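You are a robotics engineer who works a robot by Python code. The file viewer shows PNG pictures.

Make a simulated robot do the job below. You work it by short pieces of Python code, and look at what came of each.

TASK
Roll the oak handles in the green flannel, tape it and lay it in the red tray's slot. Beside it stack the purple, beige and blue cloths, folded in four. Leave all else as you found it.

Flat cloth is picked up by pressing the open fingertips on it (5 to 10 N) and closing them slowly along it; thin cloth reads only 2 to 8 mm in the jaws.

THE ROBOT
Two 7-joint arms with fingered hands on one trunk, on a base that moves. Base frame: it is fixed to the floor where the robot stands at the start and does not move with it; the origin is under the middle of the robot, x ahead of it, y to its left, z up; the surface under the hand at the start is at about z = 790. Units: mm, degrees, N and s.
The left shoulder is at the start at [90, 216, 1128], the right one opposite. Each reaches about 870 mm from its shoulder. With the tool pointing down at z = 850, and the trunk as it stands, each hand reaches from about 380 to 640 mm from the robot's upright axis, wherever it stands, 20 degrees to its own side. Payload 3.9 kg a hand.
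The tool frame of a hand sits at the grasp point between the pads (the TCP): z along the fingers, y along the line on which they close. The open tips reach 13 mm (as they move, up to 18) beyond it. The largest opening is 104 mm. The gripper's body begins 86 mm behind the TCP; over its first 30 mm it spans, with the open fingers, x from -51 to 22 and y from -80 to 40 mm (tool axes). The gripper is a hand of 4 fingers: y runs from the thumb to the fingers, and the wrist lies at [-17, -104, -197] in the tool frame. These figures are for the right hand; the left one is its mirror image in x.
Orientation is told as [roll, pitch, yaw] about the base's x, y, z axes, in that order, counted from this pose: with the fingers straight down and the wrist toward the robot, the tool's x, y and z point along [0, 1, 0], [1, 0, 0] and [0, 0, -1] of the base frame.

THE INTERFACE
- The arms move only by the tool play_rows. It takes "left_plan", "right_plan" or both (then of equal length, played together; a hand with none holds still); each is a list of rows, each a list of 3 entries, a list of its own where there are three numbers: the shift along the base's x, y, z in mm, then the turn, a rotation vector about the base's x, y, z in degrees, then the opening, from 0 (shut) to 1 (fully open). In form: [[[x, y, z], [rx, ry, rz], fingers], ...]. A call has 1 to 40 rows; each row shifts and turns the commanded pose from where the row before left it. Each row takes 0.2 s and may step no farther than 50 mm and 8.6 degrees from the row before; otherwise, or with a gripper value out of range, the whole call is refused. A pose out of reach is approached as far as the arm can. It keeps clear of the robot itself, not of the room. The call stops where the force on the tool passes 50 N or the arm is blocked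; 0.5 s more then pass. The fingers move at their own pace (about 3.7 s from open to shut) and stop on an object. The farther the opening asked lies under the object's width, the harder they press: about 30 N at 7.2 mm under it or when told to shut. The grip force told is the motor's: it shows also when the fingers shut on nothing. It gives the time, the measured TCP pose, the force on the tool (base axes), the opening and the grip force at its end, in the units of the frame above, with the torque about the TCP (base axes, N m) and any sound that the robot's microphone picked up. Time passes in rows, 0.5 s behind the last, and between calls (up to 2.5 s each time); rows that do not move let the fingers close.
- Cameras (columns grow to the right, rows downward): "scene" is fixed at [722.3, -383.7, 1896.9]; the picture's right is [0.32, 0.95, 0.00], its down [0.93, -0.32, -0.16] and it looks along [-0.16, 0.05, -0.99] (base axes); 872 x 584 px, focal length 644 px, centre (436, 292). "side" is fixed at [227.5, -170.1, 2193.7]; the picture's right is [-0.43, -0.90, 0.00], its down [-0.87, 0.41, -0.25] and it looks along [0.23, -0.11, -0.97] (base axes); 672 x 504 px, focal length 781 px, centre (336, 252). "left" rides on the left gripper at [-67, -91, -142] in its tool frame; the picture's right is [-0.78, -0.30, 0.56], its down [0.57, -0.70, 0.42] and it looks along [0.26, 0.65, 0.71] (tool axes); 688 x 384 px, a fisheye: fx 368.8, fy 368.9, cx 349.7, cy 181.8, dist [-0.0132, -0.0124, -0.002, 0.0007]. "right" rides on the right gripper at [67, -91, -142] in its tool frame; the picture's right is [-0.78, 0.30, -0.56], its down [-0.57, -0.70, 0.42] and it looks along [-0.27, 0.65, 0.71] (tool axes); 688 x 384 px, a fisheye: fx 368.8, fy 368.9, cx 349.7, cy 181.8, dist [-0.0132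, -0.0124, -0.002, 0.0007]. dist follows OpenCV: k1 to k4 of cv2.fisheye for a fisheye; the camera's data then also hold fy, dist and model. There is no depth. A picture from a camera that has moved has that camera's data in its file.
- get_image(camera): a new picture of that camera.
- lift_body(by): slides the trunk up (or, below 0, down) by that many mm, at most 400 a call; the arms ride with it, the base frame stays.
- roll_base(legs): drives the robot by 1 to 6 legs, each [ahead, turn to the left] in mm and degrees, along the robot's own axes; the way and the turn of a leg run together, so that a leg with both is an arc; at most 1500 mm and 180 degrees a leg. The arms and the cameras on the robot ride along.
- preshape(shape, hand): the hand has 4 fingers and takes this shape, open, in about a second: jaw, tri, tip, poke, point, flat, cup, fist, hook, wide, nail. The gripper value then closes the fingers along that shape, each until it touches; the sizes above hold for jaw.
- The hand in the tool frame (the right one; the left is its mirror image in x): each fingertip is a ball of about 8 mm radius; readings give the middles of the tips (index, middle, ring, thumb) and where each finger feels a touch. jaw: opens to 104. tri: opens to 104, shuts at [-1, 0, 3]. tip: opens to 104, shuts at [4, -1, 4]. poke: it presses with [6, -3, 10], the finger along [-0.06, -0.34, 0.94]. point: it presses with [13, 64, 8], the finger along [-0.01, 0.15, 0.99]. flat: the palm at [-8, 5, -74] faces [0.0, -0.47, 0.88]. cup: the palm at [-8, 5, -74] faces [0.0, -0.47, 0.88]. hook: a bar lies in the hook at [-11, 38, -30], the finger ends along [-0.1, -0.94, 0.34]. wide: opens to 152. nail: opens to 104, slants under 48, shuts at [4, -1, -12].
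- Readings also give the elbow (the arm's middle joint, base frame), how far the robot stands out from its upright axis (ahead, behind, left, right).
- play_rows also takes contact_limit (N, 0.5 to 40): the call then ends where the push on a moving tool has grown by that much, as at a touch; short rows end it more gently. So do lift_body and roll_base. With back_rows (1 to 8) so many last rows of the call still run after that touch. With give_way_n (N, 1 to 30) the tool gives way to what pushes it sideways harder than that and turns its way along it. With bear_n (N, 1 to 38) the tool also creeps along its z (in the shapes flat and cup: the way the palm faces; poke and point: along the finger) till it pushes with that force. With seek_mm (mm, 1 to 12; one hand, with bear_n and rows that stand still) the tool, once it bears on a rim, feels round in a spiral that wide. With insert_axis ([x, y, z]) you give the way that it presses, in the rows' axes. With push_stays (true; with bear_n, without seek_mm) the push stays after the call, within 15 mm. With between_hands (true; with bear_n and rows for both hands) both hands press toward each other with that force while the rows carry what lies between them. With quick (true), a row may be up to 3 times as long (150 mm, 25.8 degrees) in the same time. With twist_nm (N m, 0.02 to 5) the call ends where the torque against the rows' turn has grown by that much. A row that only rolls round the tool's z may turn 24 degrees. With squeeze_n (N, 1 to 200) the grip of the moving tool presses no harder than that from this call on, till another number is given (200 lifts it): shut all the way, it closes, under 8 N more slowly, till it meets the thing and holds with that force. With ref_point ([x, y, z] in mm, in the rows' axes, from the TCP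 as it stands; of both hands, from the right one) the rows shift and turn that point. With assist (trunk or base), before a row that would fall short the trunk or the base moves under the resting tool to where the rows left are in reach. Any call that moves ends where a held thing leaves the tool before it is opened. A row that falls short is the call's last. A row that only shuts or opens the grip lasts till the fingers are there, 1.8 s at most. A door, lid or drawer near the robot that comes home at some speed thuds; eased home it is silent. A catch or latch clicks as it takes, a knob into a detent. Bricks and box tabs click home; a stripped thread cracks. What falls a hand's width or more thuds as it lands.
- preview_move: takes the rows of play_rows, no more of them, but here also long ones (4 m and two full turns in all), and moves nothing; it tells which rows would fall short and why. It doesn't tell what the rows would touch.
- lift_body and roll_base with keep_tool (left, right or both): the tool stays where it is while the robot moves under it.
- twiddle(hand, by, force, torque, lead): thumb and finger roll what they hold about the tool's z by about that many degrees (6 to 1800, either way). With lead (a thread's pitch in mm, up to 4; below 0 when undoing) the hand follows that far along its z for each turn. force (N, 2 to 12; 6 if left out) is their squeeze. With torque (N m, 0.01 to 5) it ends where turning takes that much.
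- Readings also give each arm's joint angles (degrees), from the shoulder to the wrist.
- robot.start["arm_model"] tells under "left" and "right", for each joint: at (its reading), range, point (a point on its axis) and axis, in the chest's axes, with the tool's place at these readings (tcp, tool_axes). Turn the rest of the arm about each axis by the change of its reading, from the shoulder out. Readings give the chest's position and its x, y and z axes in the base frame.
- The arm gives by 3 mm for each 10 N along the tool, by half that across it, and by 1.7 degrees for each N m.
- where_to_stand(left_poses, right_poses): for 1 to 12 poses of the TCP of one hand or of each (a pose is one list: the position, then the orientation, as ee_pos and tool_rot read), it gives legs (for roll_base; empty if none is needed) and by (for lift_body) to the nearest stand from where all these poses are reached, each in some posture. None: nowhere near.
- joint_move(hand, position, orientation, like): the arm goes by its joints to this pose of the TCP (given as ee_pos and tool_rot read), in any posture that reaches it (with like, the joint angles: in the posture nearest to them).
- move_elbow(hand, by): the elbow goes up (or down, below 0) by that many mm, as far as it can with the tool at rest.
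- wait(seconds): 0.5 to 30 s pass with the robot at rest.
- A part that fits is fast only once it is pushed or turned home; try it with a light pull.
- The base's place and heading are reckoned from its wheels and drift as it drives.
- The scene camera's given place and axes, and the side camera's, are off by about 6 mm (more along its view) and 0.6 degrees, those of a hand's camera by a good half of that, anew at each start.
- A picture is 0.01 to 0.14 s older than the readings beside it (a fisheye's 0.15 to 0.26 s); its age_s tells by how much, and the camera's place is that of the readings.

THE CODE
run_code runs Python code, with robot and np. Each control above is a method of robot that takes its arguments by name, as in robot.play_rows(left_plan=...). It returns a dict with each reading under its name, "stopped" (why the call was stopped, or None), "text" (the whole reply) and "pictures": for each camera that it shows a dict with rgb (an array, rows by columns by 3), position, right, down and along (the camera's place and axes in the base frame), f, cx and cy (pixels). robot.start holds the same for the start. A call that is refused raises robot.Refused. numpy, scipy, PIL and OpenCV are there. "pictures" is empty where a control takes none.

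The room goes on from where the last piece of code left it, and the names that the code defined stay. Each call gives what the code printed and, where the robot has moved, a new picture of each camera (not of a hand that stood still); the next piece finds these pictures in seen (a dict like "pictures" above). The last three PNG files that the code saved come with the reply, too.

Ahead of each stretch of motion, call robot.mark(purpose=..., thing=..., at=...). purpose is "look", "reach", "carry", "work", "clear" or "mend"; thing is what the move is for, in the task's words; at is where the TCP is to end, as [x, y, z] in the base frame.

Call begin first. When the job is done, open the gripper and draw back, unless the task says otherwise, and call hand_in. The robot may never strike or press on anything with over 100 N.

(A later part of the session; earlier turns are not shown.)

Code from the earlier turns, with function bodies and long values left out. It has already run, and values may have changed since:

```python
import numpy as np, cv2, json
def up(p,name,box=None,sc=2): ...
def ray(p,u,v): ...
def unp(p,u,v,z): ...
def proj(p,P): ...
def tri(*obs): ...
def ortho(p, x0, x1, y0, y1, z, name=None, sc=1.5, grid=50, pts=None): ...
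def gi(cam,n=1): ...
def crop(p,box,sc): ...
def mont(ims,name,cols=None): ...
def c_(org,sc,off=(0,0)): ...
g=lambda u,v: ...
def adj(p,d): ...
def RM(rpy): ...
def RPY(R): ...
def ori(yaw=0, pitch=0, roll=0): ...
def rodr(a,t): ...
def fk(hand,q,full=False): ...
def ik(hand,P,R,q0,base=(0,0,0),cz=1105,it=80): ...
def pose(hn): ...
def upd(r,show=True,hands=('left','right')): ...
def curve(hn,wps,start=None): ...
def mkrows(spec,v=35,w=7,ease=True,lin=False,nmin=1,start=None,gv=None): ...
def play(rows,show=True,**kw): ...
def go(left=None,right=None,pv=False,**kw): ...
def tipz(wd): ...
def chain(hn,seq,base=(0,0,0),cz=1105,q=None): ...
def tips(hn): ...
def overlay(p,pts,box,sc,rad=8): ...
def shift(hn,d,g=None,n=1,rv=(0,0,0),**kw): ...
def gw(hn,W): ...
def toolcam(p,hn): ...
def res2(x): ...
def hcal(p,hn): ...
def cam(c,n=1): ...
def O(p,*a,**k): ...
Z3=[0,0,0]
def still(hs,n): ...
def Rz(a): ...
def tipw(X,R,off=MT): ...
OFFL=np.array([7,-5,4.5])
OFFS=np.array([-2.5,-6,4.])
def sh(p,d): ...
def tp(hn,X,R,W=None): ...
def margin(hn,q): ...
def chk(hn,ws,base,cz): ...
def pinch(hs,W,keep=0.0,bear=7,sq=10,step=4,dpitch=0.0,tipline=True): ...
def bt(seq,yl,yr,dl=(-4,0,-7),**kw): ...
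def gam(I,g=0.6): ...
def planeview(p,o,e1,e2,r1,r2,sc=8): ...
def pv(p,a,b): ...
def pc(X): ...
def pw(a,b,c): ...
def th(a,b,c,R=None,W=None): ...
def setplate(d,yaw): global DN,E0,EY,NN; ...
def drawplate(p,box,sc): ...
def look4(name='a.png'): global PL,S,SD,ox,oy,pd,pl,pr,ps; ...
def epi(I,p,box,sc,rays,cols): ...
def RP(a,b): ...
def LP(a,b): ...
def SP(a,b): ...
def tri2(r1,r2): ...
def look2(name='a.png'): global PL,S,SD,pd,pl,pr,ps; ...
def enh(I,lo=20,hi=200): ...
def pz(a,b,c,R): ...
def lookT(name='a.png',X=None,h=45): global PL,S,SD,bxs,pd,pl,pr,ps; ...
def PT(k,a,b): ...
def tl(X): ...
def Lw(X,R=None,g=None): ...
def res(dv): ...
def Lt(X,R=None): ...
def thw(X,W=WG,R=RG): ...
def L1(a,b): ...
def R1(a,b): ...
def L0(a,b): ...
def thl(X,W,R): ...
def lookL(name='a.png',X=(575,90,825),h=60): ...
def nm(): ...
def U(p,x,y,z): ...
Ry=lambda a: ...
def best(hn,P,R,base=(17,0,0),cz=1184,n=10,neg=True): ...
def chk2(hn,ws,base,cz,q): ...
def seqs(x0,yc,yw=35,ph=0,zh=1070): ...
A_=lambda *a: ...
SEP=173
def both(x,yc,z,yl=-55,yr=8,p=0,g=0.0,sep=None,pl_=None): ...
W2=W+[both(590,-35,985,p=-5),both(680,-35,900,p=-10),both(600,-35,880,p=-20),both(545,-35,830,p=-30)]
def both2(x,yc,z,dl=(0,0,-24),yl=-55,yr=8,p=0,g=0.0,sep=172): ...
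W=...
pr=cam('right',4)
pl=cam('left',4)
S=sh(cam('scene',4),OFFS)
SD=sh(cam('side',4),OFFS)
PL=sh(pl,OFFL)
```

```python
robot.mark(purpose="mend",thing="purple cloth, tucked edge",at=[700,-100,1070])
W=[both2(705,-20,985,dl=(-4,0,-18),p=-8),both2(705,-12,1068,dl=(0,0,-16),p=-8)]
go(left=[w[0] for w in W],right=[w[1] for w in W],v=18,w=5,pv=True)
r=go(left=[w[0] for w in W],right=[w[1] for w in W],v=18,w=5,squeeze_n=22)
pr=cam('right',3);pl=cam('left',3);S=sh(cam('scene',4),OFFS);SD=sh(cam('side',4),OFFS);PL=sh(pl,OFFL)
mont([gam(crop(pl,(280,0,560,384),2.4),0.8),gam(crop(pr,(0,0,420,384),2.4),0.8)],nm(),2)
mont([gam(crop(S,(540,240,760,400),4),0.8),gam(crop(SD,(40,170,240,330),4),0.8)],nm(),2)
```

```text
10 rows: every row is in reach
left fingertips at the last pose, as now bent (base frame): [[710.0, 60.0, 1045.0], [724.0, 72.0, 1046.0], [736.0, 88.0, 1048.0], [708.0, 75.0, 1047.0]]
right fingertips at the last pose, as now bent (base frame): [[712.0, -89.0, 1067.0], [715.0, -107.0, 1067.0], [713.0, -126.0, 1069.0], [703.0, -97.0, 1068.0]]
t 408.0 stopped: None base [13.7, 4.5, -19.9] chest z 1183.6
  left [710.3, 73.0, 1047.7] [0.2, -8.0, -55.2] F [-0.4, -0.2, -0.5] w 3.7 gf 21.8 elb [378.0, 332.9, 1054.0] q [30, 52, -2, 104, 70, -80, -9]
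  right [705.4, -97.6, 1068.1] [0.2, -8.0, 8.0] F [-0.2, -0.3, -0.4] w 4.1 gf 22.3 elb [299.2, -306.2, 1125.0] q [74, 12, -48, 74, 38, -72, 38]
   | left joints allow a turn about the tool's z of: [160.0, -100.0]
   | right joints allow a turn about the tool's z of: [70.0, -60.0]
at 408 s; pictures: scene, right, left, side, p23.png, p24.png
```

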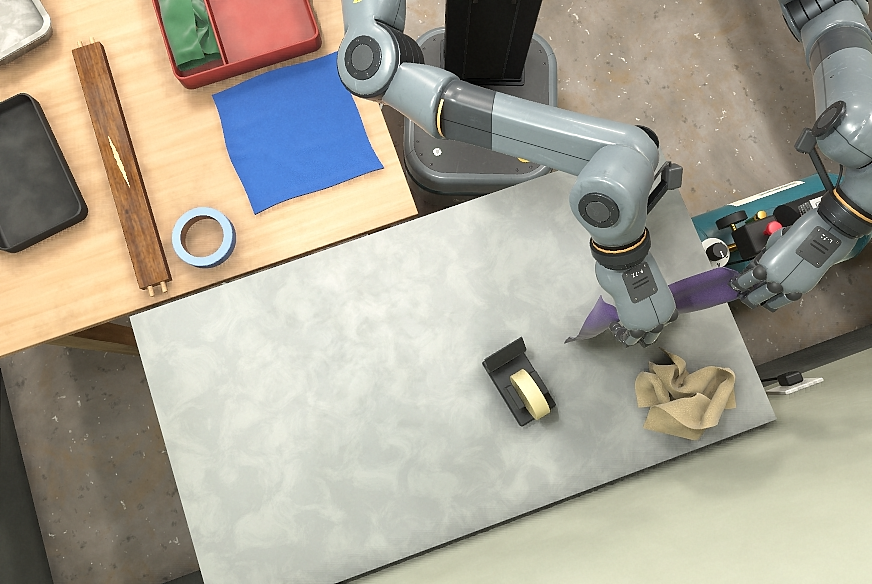

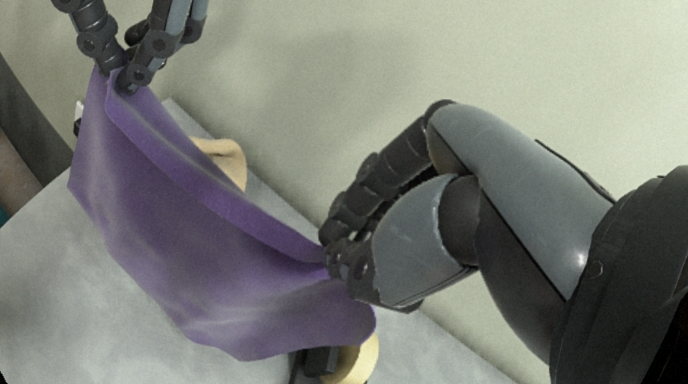

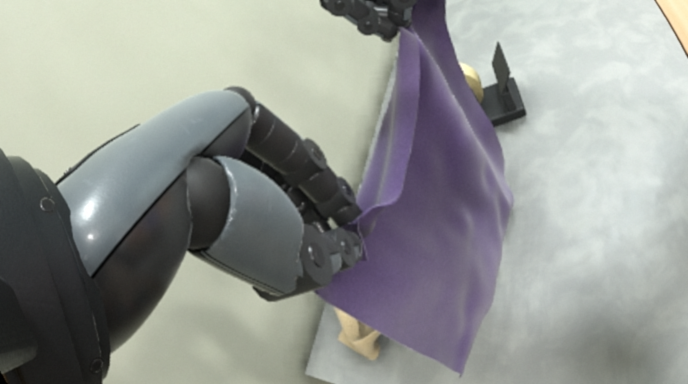

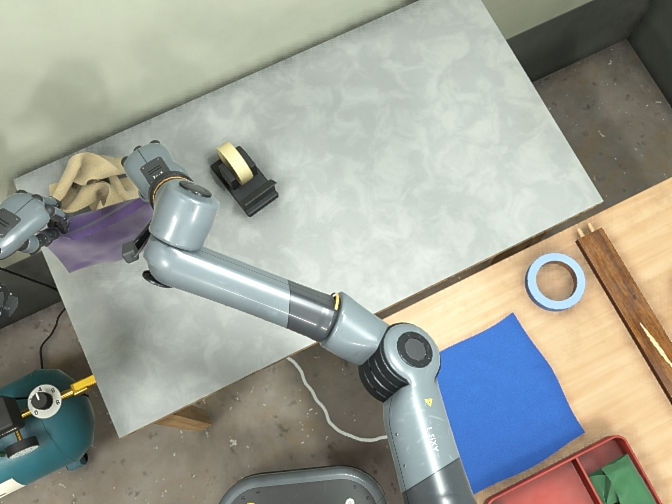

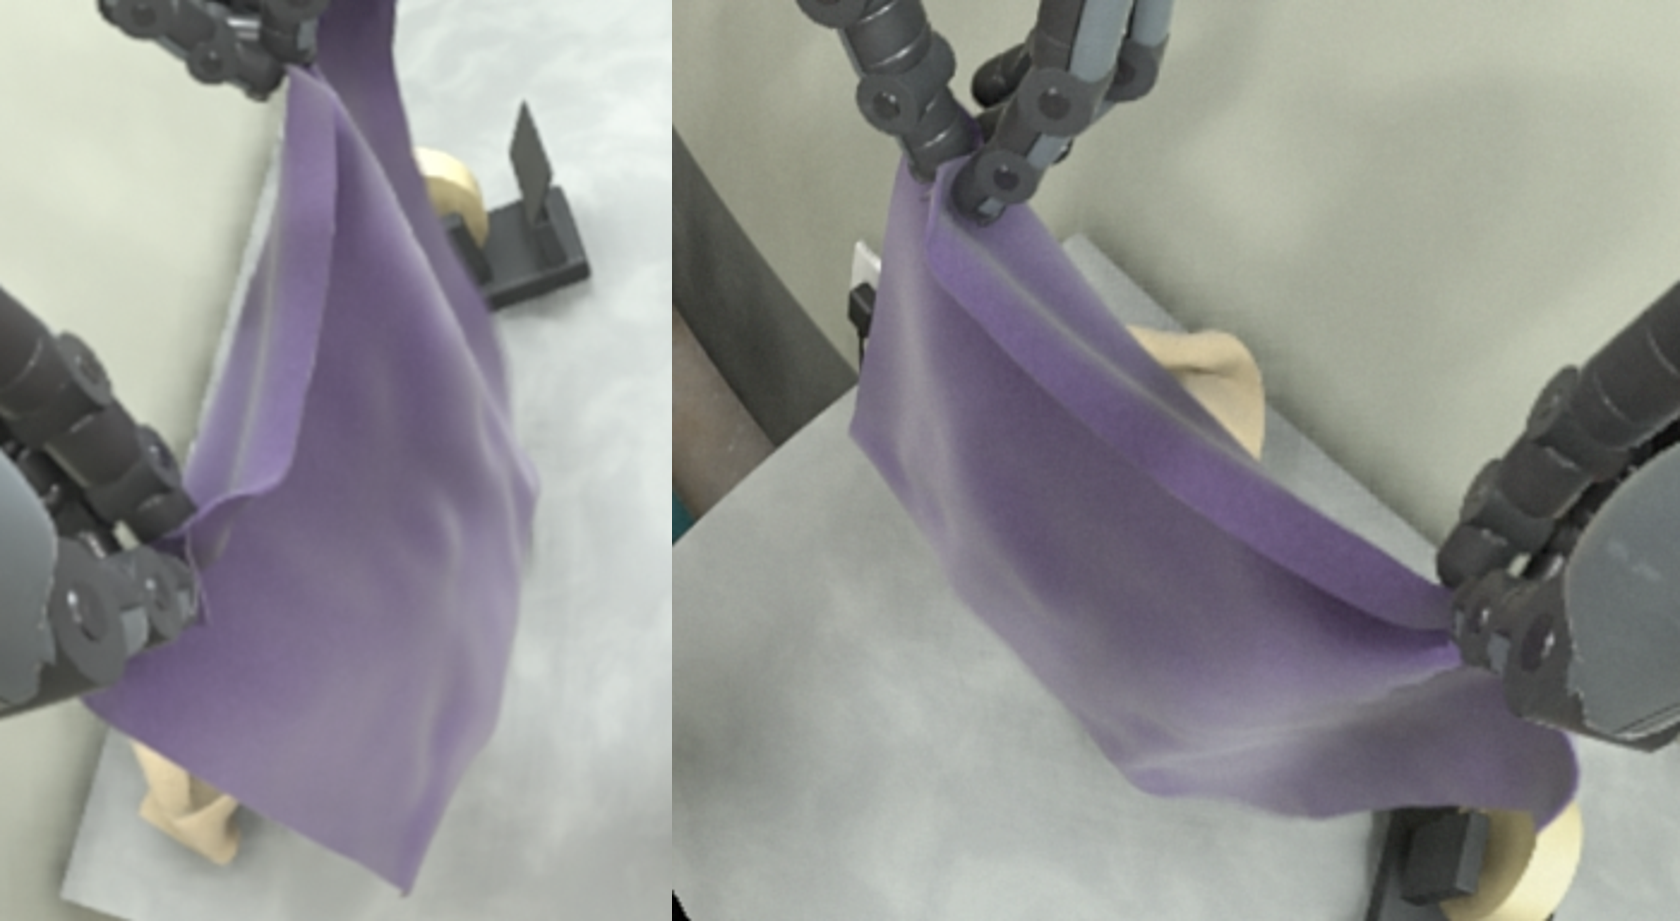

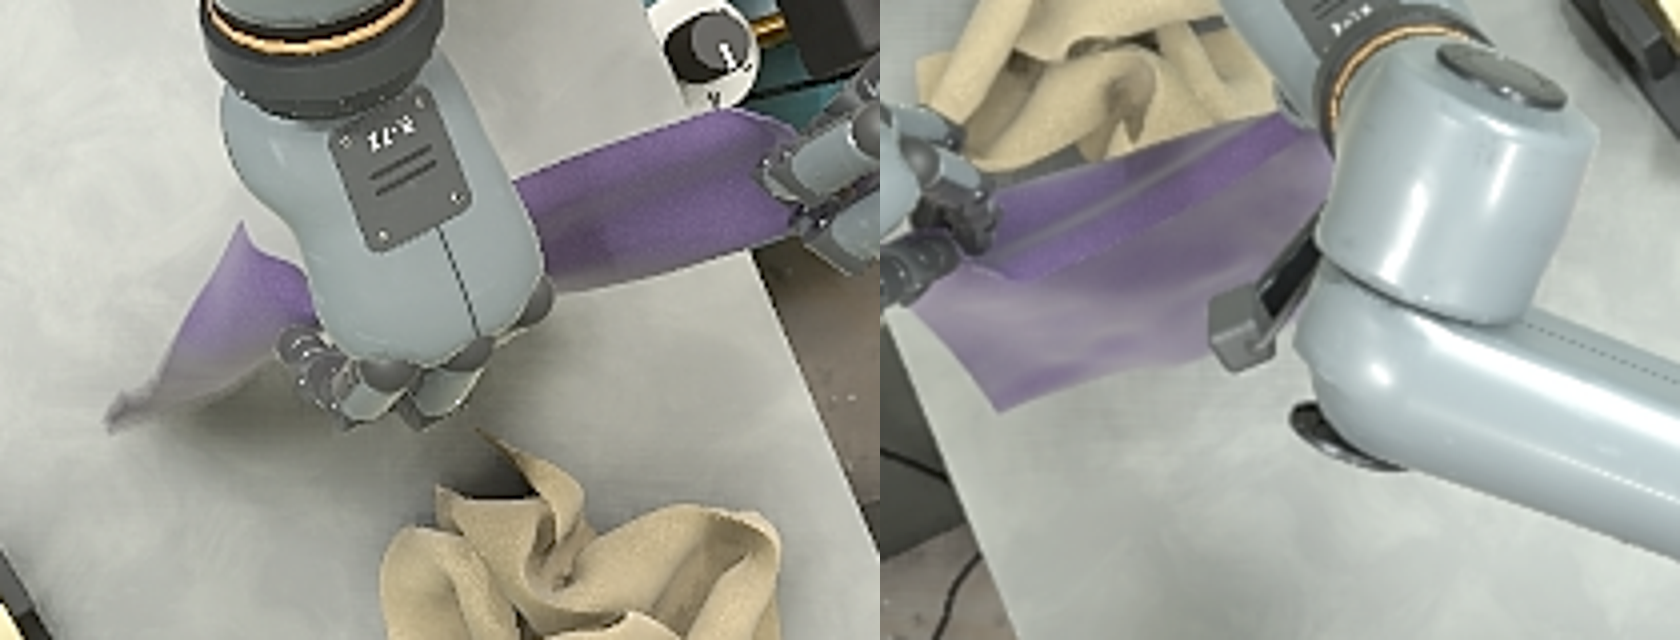

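```python
print('C',tri((PL,450,373),(pr,74,179),(SD,70.2,273)))
print('D',tri((pr,270,341),(S,567.5,348)),tri((pr,199,331),(S,567.5,348)))
print('B',tri((pr,360,347),(S,600.5,295.5)))
```

```text
C (array([721.4, 111. , 862.2]), [8.8, 3.0, 11.5])
D (array([ 725.8, -147.2,  869.6]), [5.9, 5.9]) (array([ 732. , -106.4,  720.5]), [15.2, 15.2])
B (array([ 670.3, -128.3, 1062.1]), [0.2, 0.2])
at 408 s; pictures: none, as the robot has not moved
```

```python
robot.mark(purpose="work",thing="purple cloth, laid out flat",at=[465,-100,826])
W=[both2(698,-12,1030,dl=(0,0,-16),p=-5,yr=0,sep=174),both2(658,-12,1008,dl=(2,0,-15),p=-2,yr=-6,sep=174),both2(608,-12,983,dl=(5,0,-13),yr=-10,sep=174),both2(540,-12,918,dl=(9,0,-9),yr=-10,yl=-60,sep=174),both2(485,-12,850,dl=(13,0,-3),yr=-5,yl=-62,sep=174),both2(463,-12,830,dl=(15,0,0),yr=0,yl=-62,sep=174)]
go(left=[w[0] for w in W],right=[w[1] for w in W],v=18,w=5,pv=True)
r=go(left=[w[0] for w in W],right=[w[1] for w in W],v=[14,18,20,20,18,10],w=5,squeeze_n=22)
pr=cam('right',4);pl=cam('left',4);S=sh(cam('scene',4),OFFS);SD=sh(cam('side',4),OFFS);PL=sh(pl,OFFL)
mont([O(p_,420,760,-200,150,806,sc=2.4,grid=25) for p_ in (PL,pr,S,SD)],nm(),2)
```

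```text
22 rows: every row is in reach
left fingertips at the last pose, as now bent (base frame): [[480.0, 62.0, 822.0], [496.0, 73.0, 823.0], [510.0, 86.0, 826.0], [481.0, 77.0, 826.0]]
right fingertips at the last pose, as now bent (base frame): [[471.0, -91.0, 828.0], [471.0, -109.0, 828.0], [467.0, -128.0, 831.0], [461.0, -98.0, 831.0]]
t 413.6 stopped: None base [13.7, 4.5, -19.9] chest z 1182.4
  left [482.3, 74.3, 825.7] [-0.1, -0.1, -61.9] F [-0.4, -1.3, -0.2] w 3.7 gf 22.1 elb [177.8, 396.8, 984.2] q [-17, 46, -9, 136, 47, -65, -10]
  right [462.3, -99.0, 830.2] [-0.1, 0.0, 0.0] F [-0.1, 0.9, -0.1] w 3.9 gf 22.4 elb [154.8, -396.1, 986.1] q [38, 30, -72, 117, 10, -80, 68]
   | left joints allow a turn about the tool's z of: [210.0, -70.0]
   | right joints allow a turn about the tool's z of: [50.0, -240.0]
at 414 s; pictures: scene, right, left, side, p25.png
```

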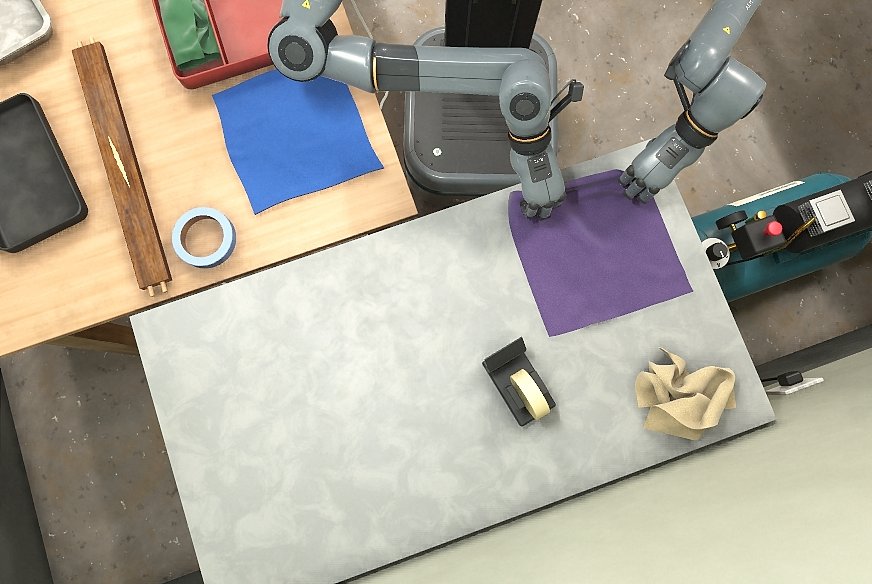

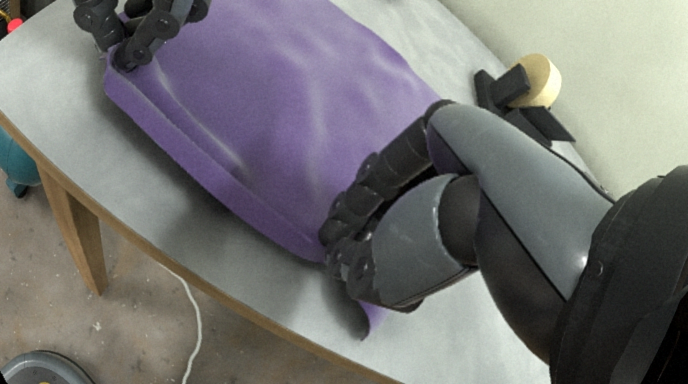

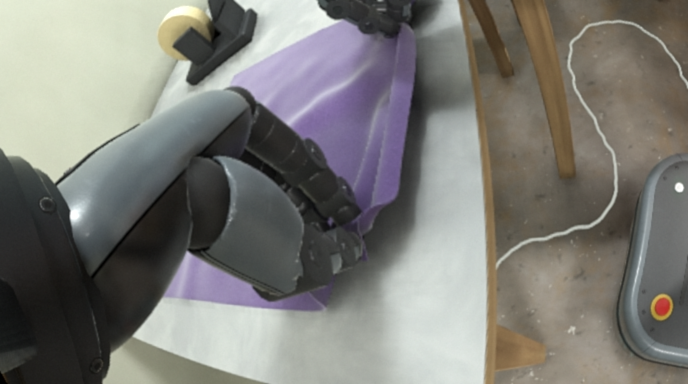

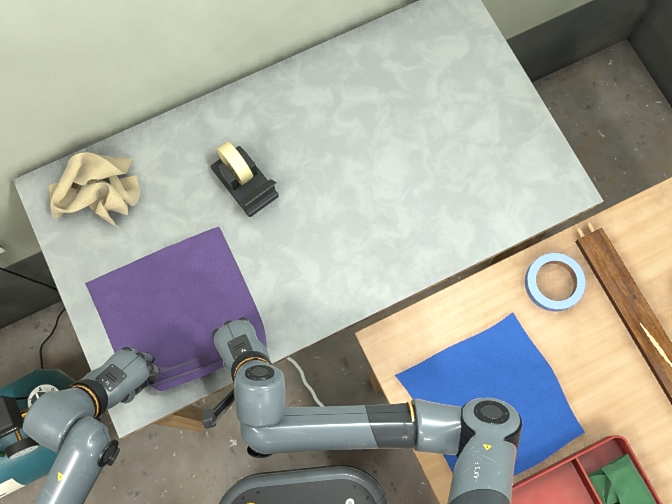

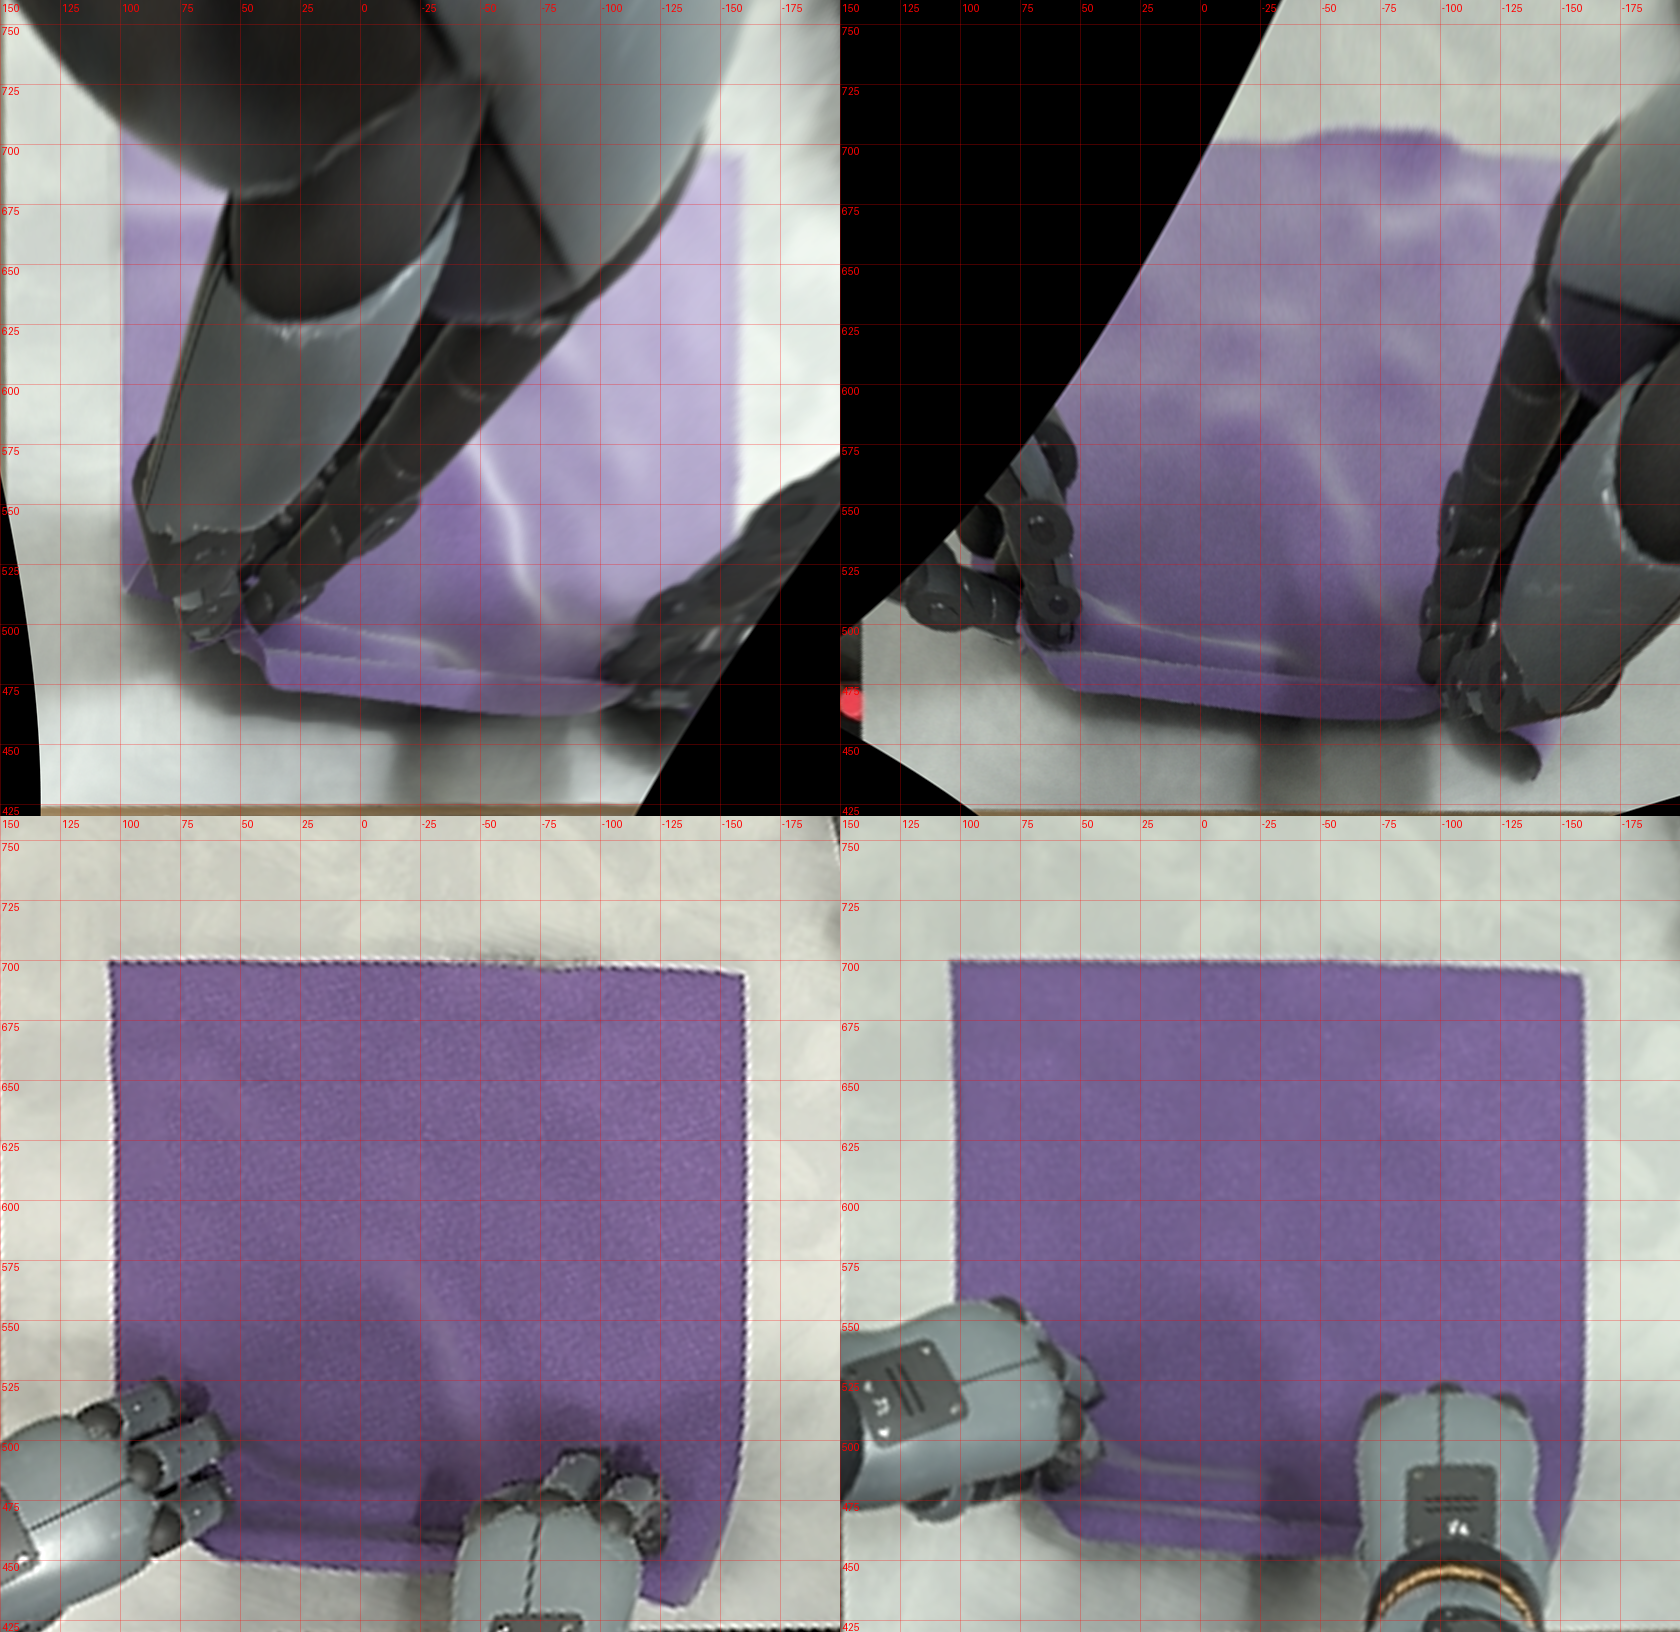

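```python
robot.mark(purpose="work",thing="purple cloth, first fold",at=[668,-99,832])
def pair(xr,zr,xl,zl,yl,yr,p=0,g=0.0,yR=-99,yL=74): return (A_(xl,yL,zl),ori(yl,p,0),g),(A_(xr,yR,zr),ori(yr,p,0),g)
W=[pair(478,865,492,855,-52,-6),pair(515,902,518,886,-40,-12),pair(567,915,560,898,-30,-14),pair(620,900,606,885,-27,-12),pair(657,862,640,853,-25,-10,p=3),pair(668,834,650,829,-25,-8,p=5)]
go(left=[w[0] for w in W],right=[w[1] for w in W],v=18,w=5,pv=True)
r=go(left=[w[0] for w in W],right=[w[1] for w in W],v=[16,18,18,18,16,10],w=5,squeeze_n=22)
def look4(x0,x1,y0,y1,z=806,sc=2.4,n=4,which='lrsd',cols=2):
    global pr,pl,S,SD,PL
    pr=cam('right',n);pl=cam('left',n);S=sh(cam('scene',n),OFFS);SD=sh(cam('side',n),OFFS);PL=sh(pl,OFFL)
    d={'l':PL,'r':pr,'s':S,'d':SD}
    mont([O(d[k],x0,x1,y0,y1,z,sc=sc,grid=25) for k in which],nm(),cols)
look4(520,760,-200,150,sc=2.6)
```

```text
18 rows: every row is in reach
left fingertips at the last pose, as now bent (base frame): [[656.0, 63.0, 824.0], [662.0, 81.0, 826.0], [666.0, 100.0, 829.0], [648.0, 76.0, 829.0]]
right fingertips at the last pose, as now bent (base frame): [[677.0, -92.0, 830.0], [674.0, -110.0, 830.0], [668.0, -128.0, 834.0], [666.0, -98.0, 834.0]]
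t 417.9 stopped: None base [13.7, 4.5, -19.9] chest z 1182.7
  left [650.0, 74.3, 828.6] [0.1, 4.9, -24.9] F [-0.2, -0.3, -0.1] w 3.7 gf 22.4 elb [293.1, 316.0, 960.0] q [10, 38, -16, 108, 29, -74, 22]
  right [668.8, -98.3, 834.1] [0.2, 4.6, -8.1] F [-0.3, 0.0, 0.1] w 0.5 gf 21.8 elb [275.1, -277.0, 1052.1] q [61, 5, -64, 61, 30, -66, 58]
   | left joints allow a turn about the tool's z of: [200.0, -40.0]
   | right joints allow a turn about the tool's z of: [40.0, -60.0]
at 418 s; pictures: scene, right, left, side, p26.png
```

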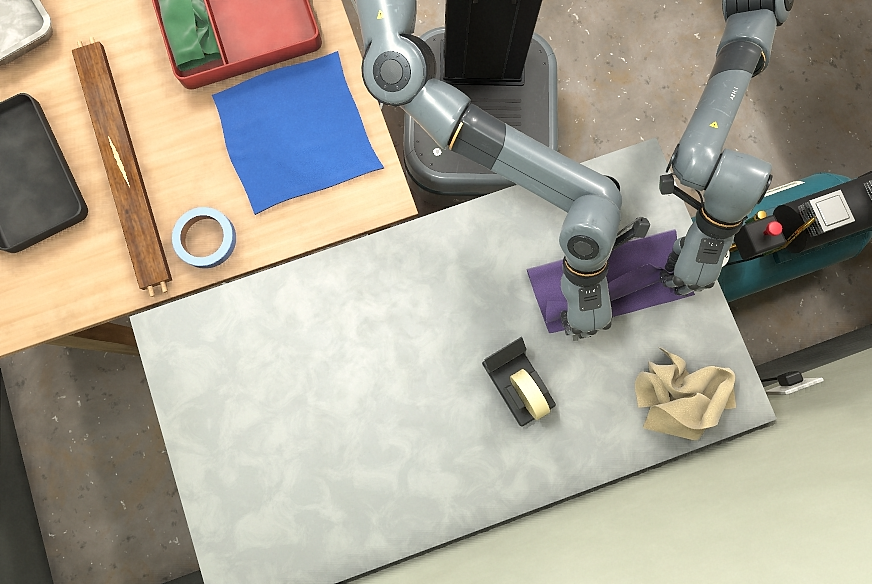

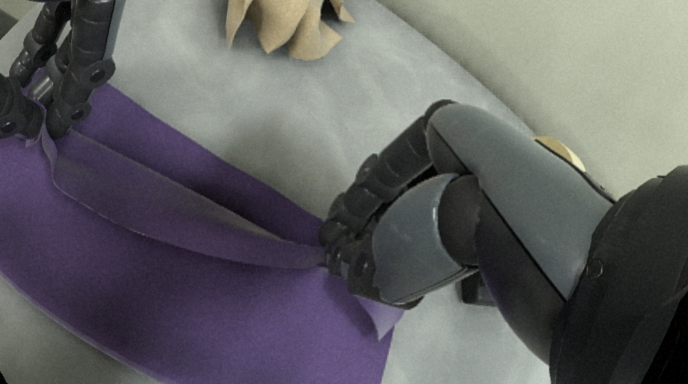

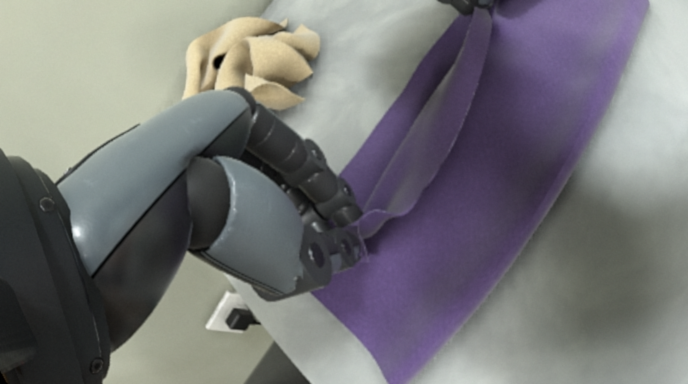

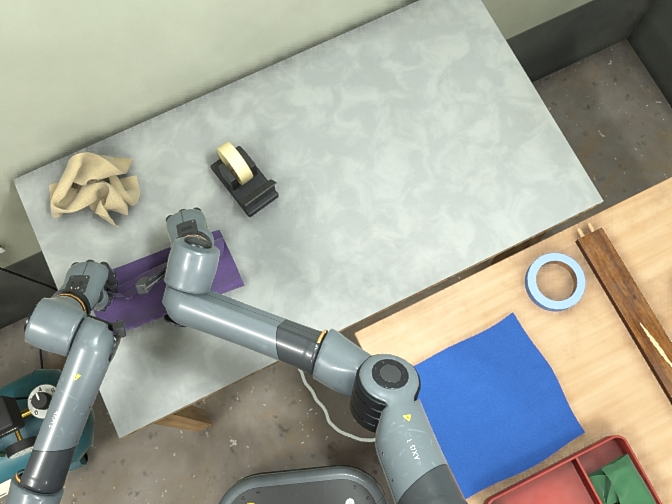

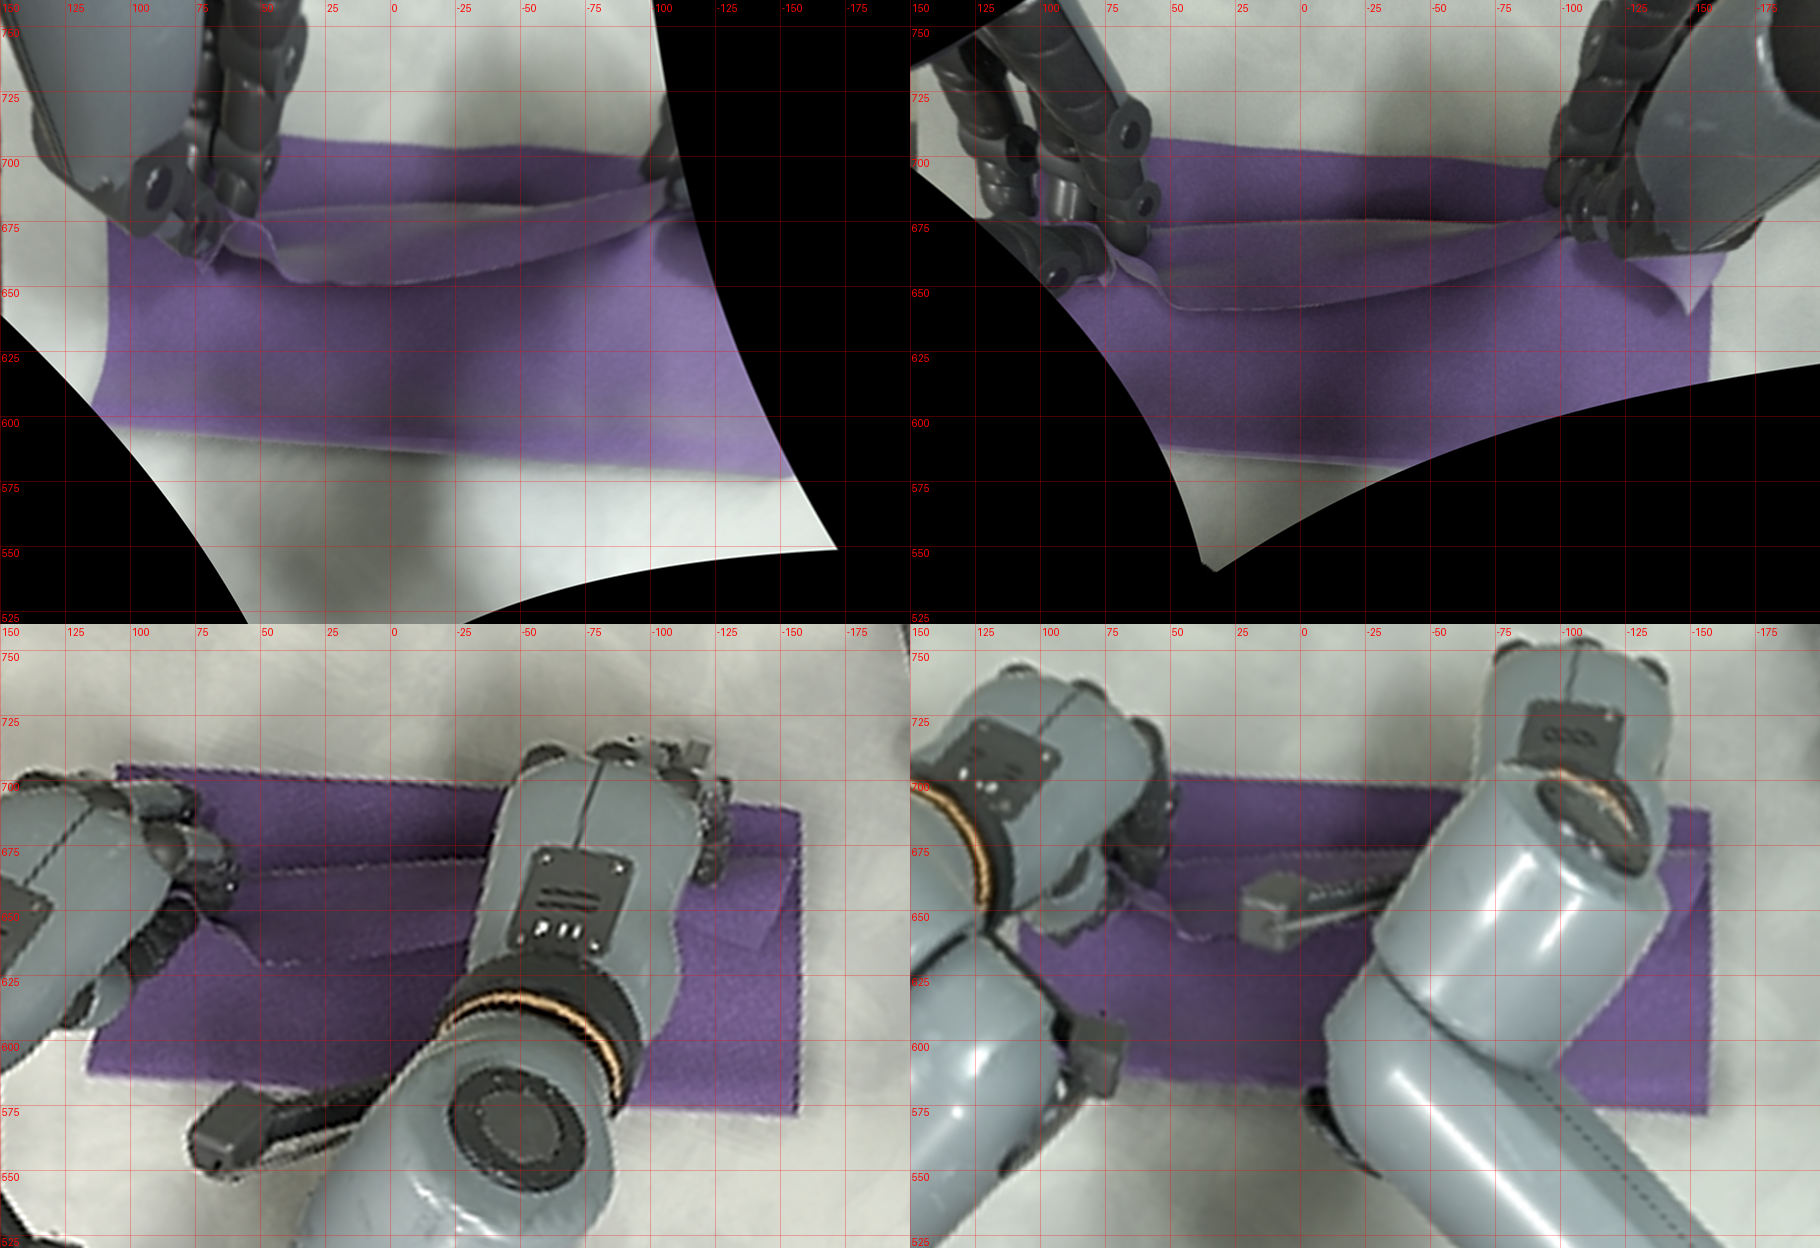

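```python
W=[pair(657,838,640,833,-25,-8,p=2),pair(653,824,637,819,-25,-8,p=0)]
r=go(left=[w[0] for w in W],right=[w[1] for w in W],v=7,w=5,squeeze_n=22)
robot.mark(purpose="clear",thing="purple cloth's folded edge",at=[705,-102,824])
def openrows(hn,W0,W1,n,keep=-1.0,extra=(0,0,0)):
    P,R=pose(hn);d=R[:,1].copy();d[2]=0;d/=np.linalg.norm(d);rr=[]
    for i in range(n):
        rr.append([(-keep*d*(W1-W0)/2/n+np.array(extra)/n).tolist(),Z3,gw(hn,W0+(W1-W0)*(i+1)/n)])
    return rr
r=play({hn+'_plan':openrows(hn,3,32,6)+[[Z3,Z3,gw(hn,32)]] for hn in ('left','right')})
look4(520,760,-200,150,sc=2.6)
```

```text
t 419.5 stopped: None base [13.7, 4.5, -19.9] chest z 1182.7
  left [636.9, 74.0, 819.2] [0.1, 0.4, -25.1] F [-0.2, -0.3, 0.1] w 3.7 gf 21.6 elb [266.1, 325.1, 951.0] q [5, 37, -16, 112, 24, -69, 23]
  right [652.6, -98.7, 824.0] [-0.3, 0.5, -7.8] F [-0.3, -0.5, 0.6] w 0.5 gf 22.3 elb [259.2, -296.3, 1032.0] q [56, 8, -66, 69, 22, -66, 62]
   | left joints allow a turn about the tool's z of: [210.0, -50.0]
   | right joints allow a turn about the tool's z of: [40.0, -80.0]
t 421.3 stopped: None base [13.7, 4.5, -19.9] chest z 1182.7
  left [650.0, 68.3, 819.4] [0.1, 0.4, -25.1] F [-0.5, -0.2, -0.3] w 30.4 gf 0.0 elb [277.2, 317.8, 952.2] q [7, 37, -16, 109, 24, -68, 23]
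  right [666.6, -101.1, 823.3] [-0.3, 0.5, -7.8] F [-0.5, -0.6, 0.0] w 31.3 gf 0.1 elb [264.9, -286.0, 1038.1] q [58, 7, -66, 64, 24, -64, 61]
   | left joints allow a turn about the tool's z of: [200.0, -50.0]
   | right joints allow a turn about the tool's z of: [40.0, -70.0]
at 421 s; pictures: scene, right, left, side, p27.png
```

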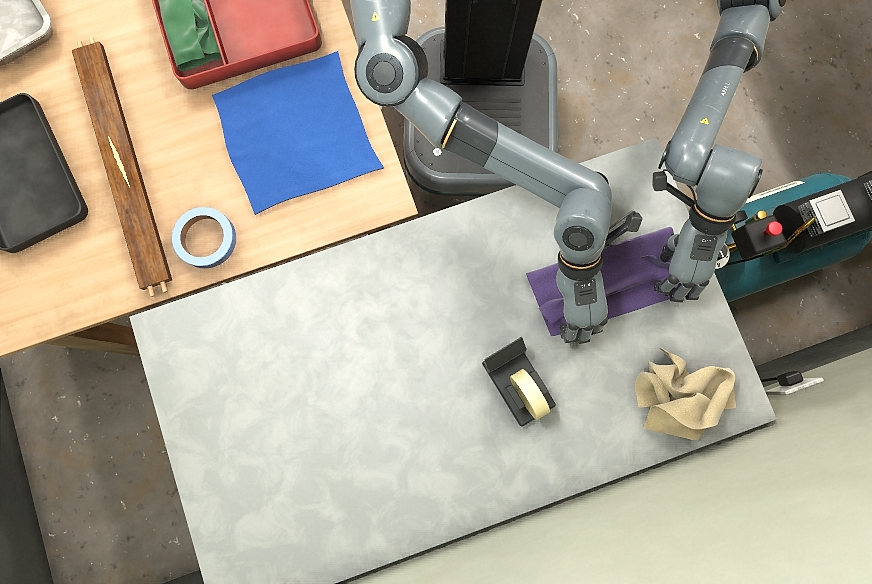

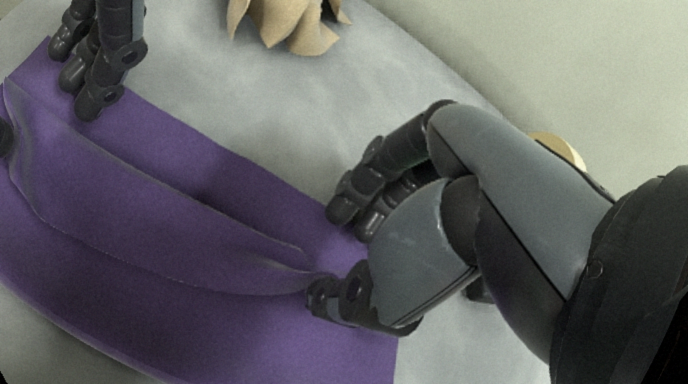

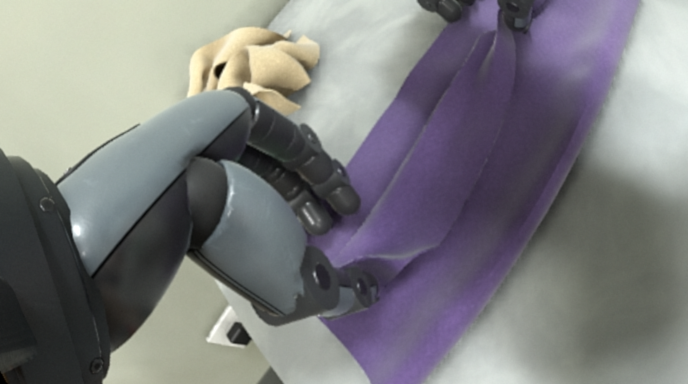

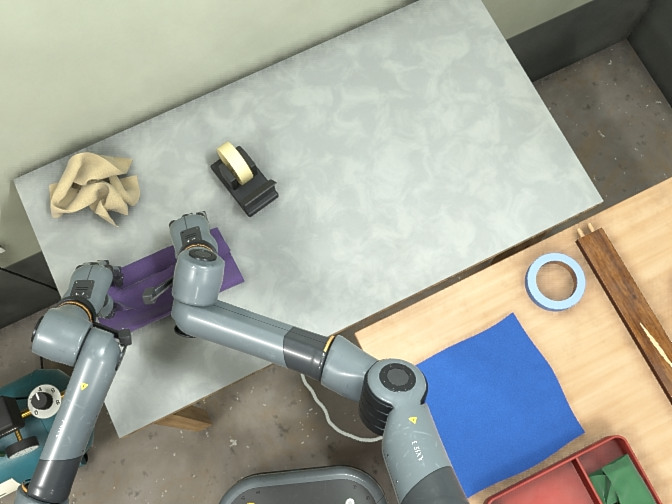

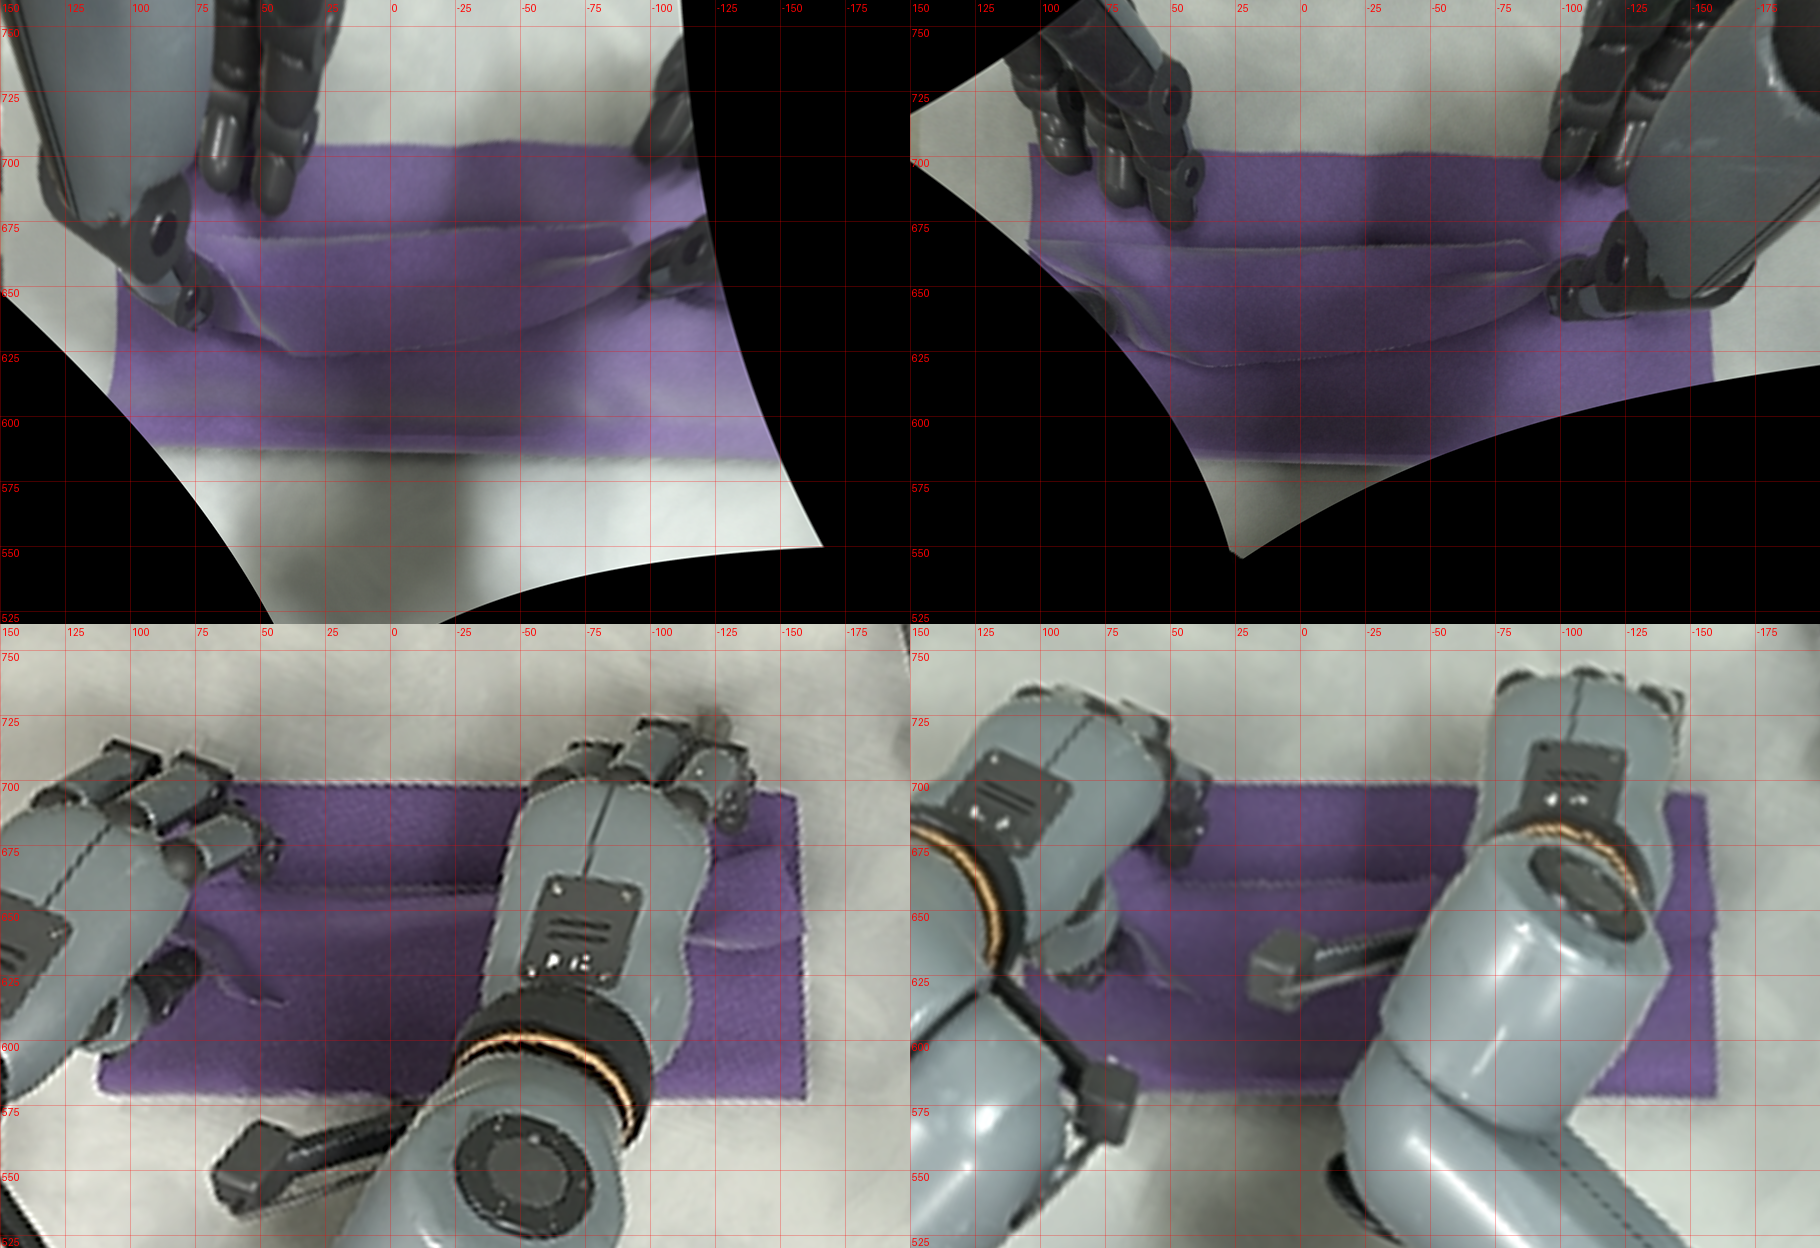

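```python
robot.mark(purpose="work",thing="purple cloth's hem",at=[725,-103,826])
def thumbw(hn,X,R,W=31): return (np.array(X,float)-R@np.array([0,-(W/2+8),3.]),R,gw(hn,W))
L=[thumbw('left',(660,76,816),ori(-22,-4,0)),thumbw('left',(700,74,816),ori(-20,-8,0))]
R_=[thumbw('right',(670,-99,820.5),ori(-6,-4,0)),thumbw('right',(705,-101,820.5),ori(-4,-8,0))]
go(left=L,right=R_,v=9,w=4,pv=True)
r=go(left=L,right=R_,v=9,w=4)
look4(520,760,-200,150,sc=2.6)
```

```text
10 rows: every row is in reach
left fingertips at the last pose, as now bent (base frame): [[741.0, 50.0, 822.0], [748.0, 68.0, 822.0], [755.0, 88.0, 826.0], [699.0, 75.0, 816.0]]
right fingertips at the last pose, as now bent (base frame): [[753.0, -95.0, 827.0], [752.0, -115.0, 827.0], [750.0, -136.0, 831.0], [704.0, -100.0, 821.0]]
t 423.7 stopped: None base [13.7, 4.5, -19.9] chest z 1182.7
  left [721.8, 65.7, 821.6] [0.0, -8.2, -19.9] F [-0.6, -0.3, -0.2] w 30.6 gf 0.1 elb [300.0, 290.9, 951.0] q [13, 33, -16, 97, 18, -58, 25]
  right [728.6, -102.5, 827.3] [0.0, -8.1, -4.1] F [-0.6, -0.2, -0.1] w 31.5 gf 0.0 elb [279.9, -251.0, 1055.1] q [63, 0, -67, 46, 21, -48, 59]
   | left joints allow a turn about the tool's z of: [130.0, -40.0]
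   | right joints allow a turn about the tool's z of: [30.0, -40.0]
at 424 s; pictures: scene, right, left, side, p28.png
```

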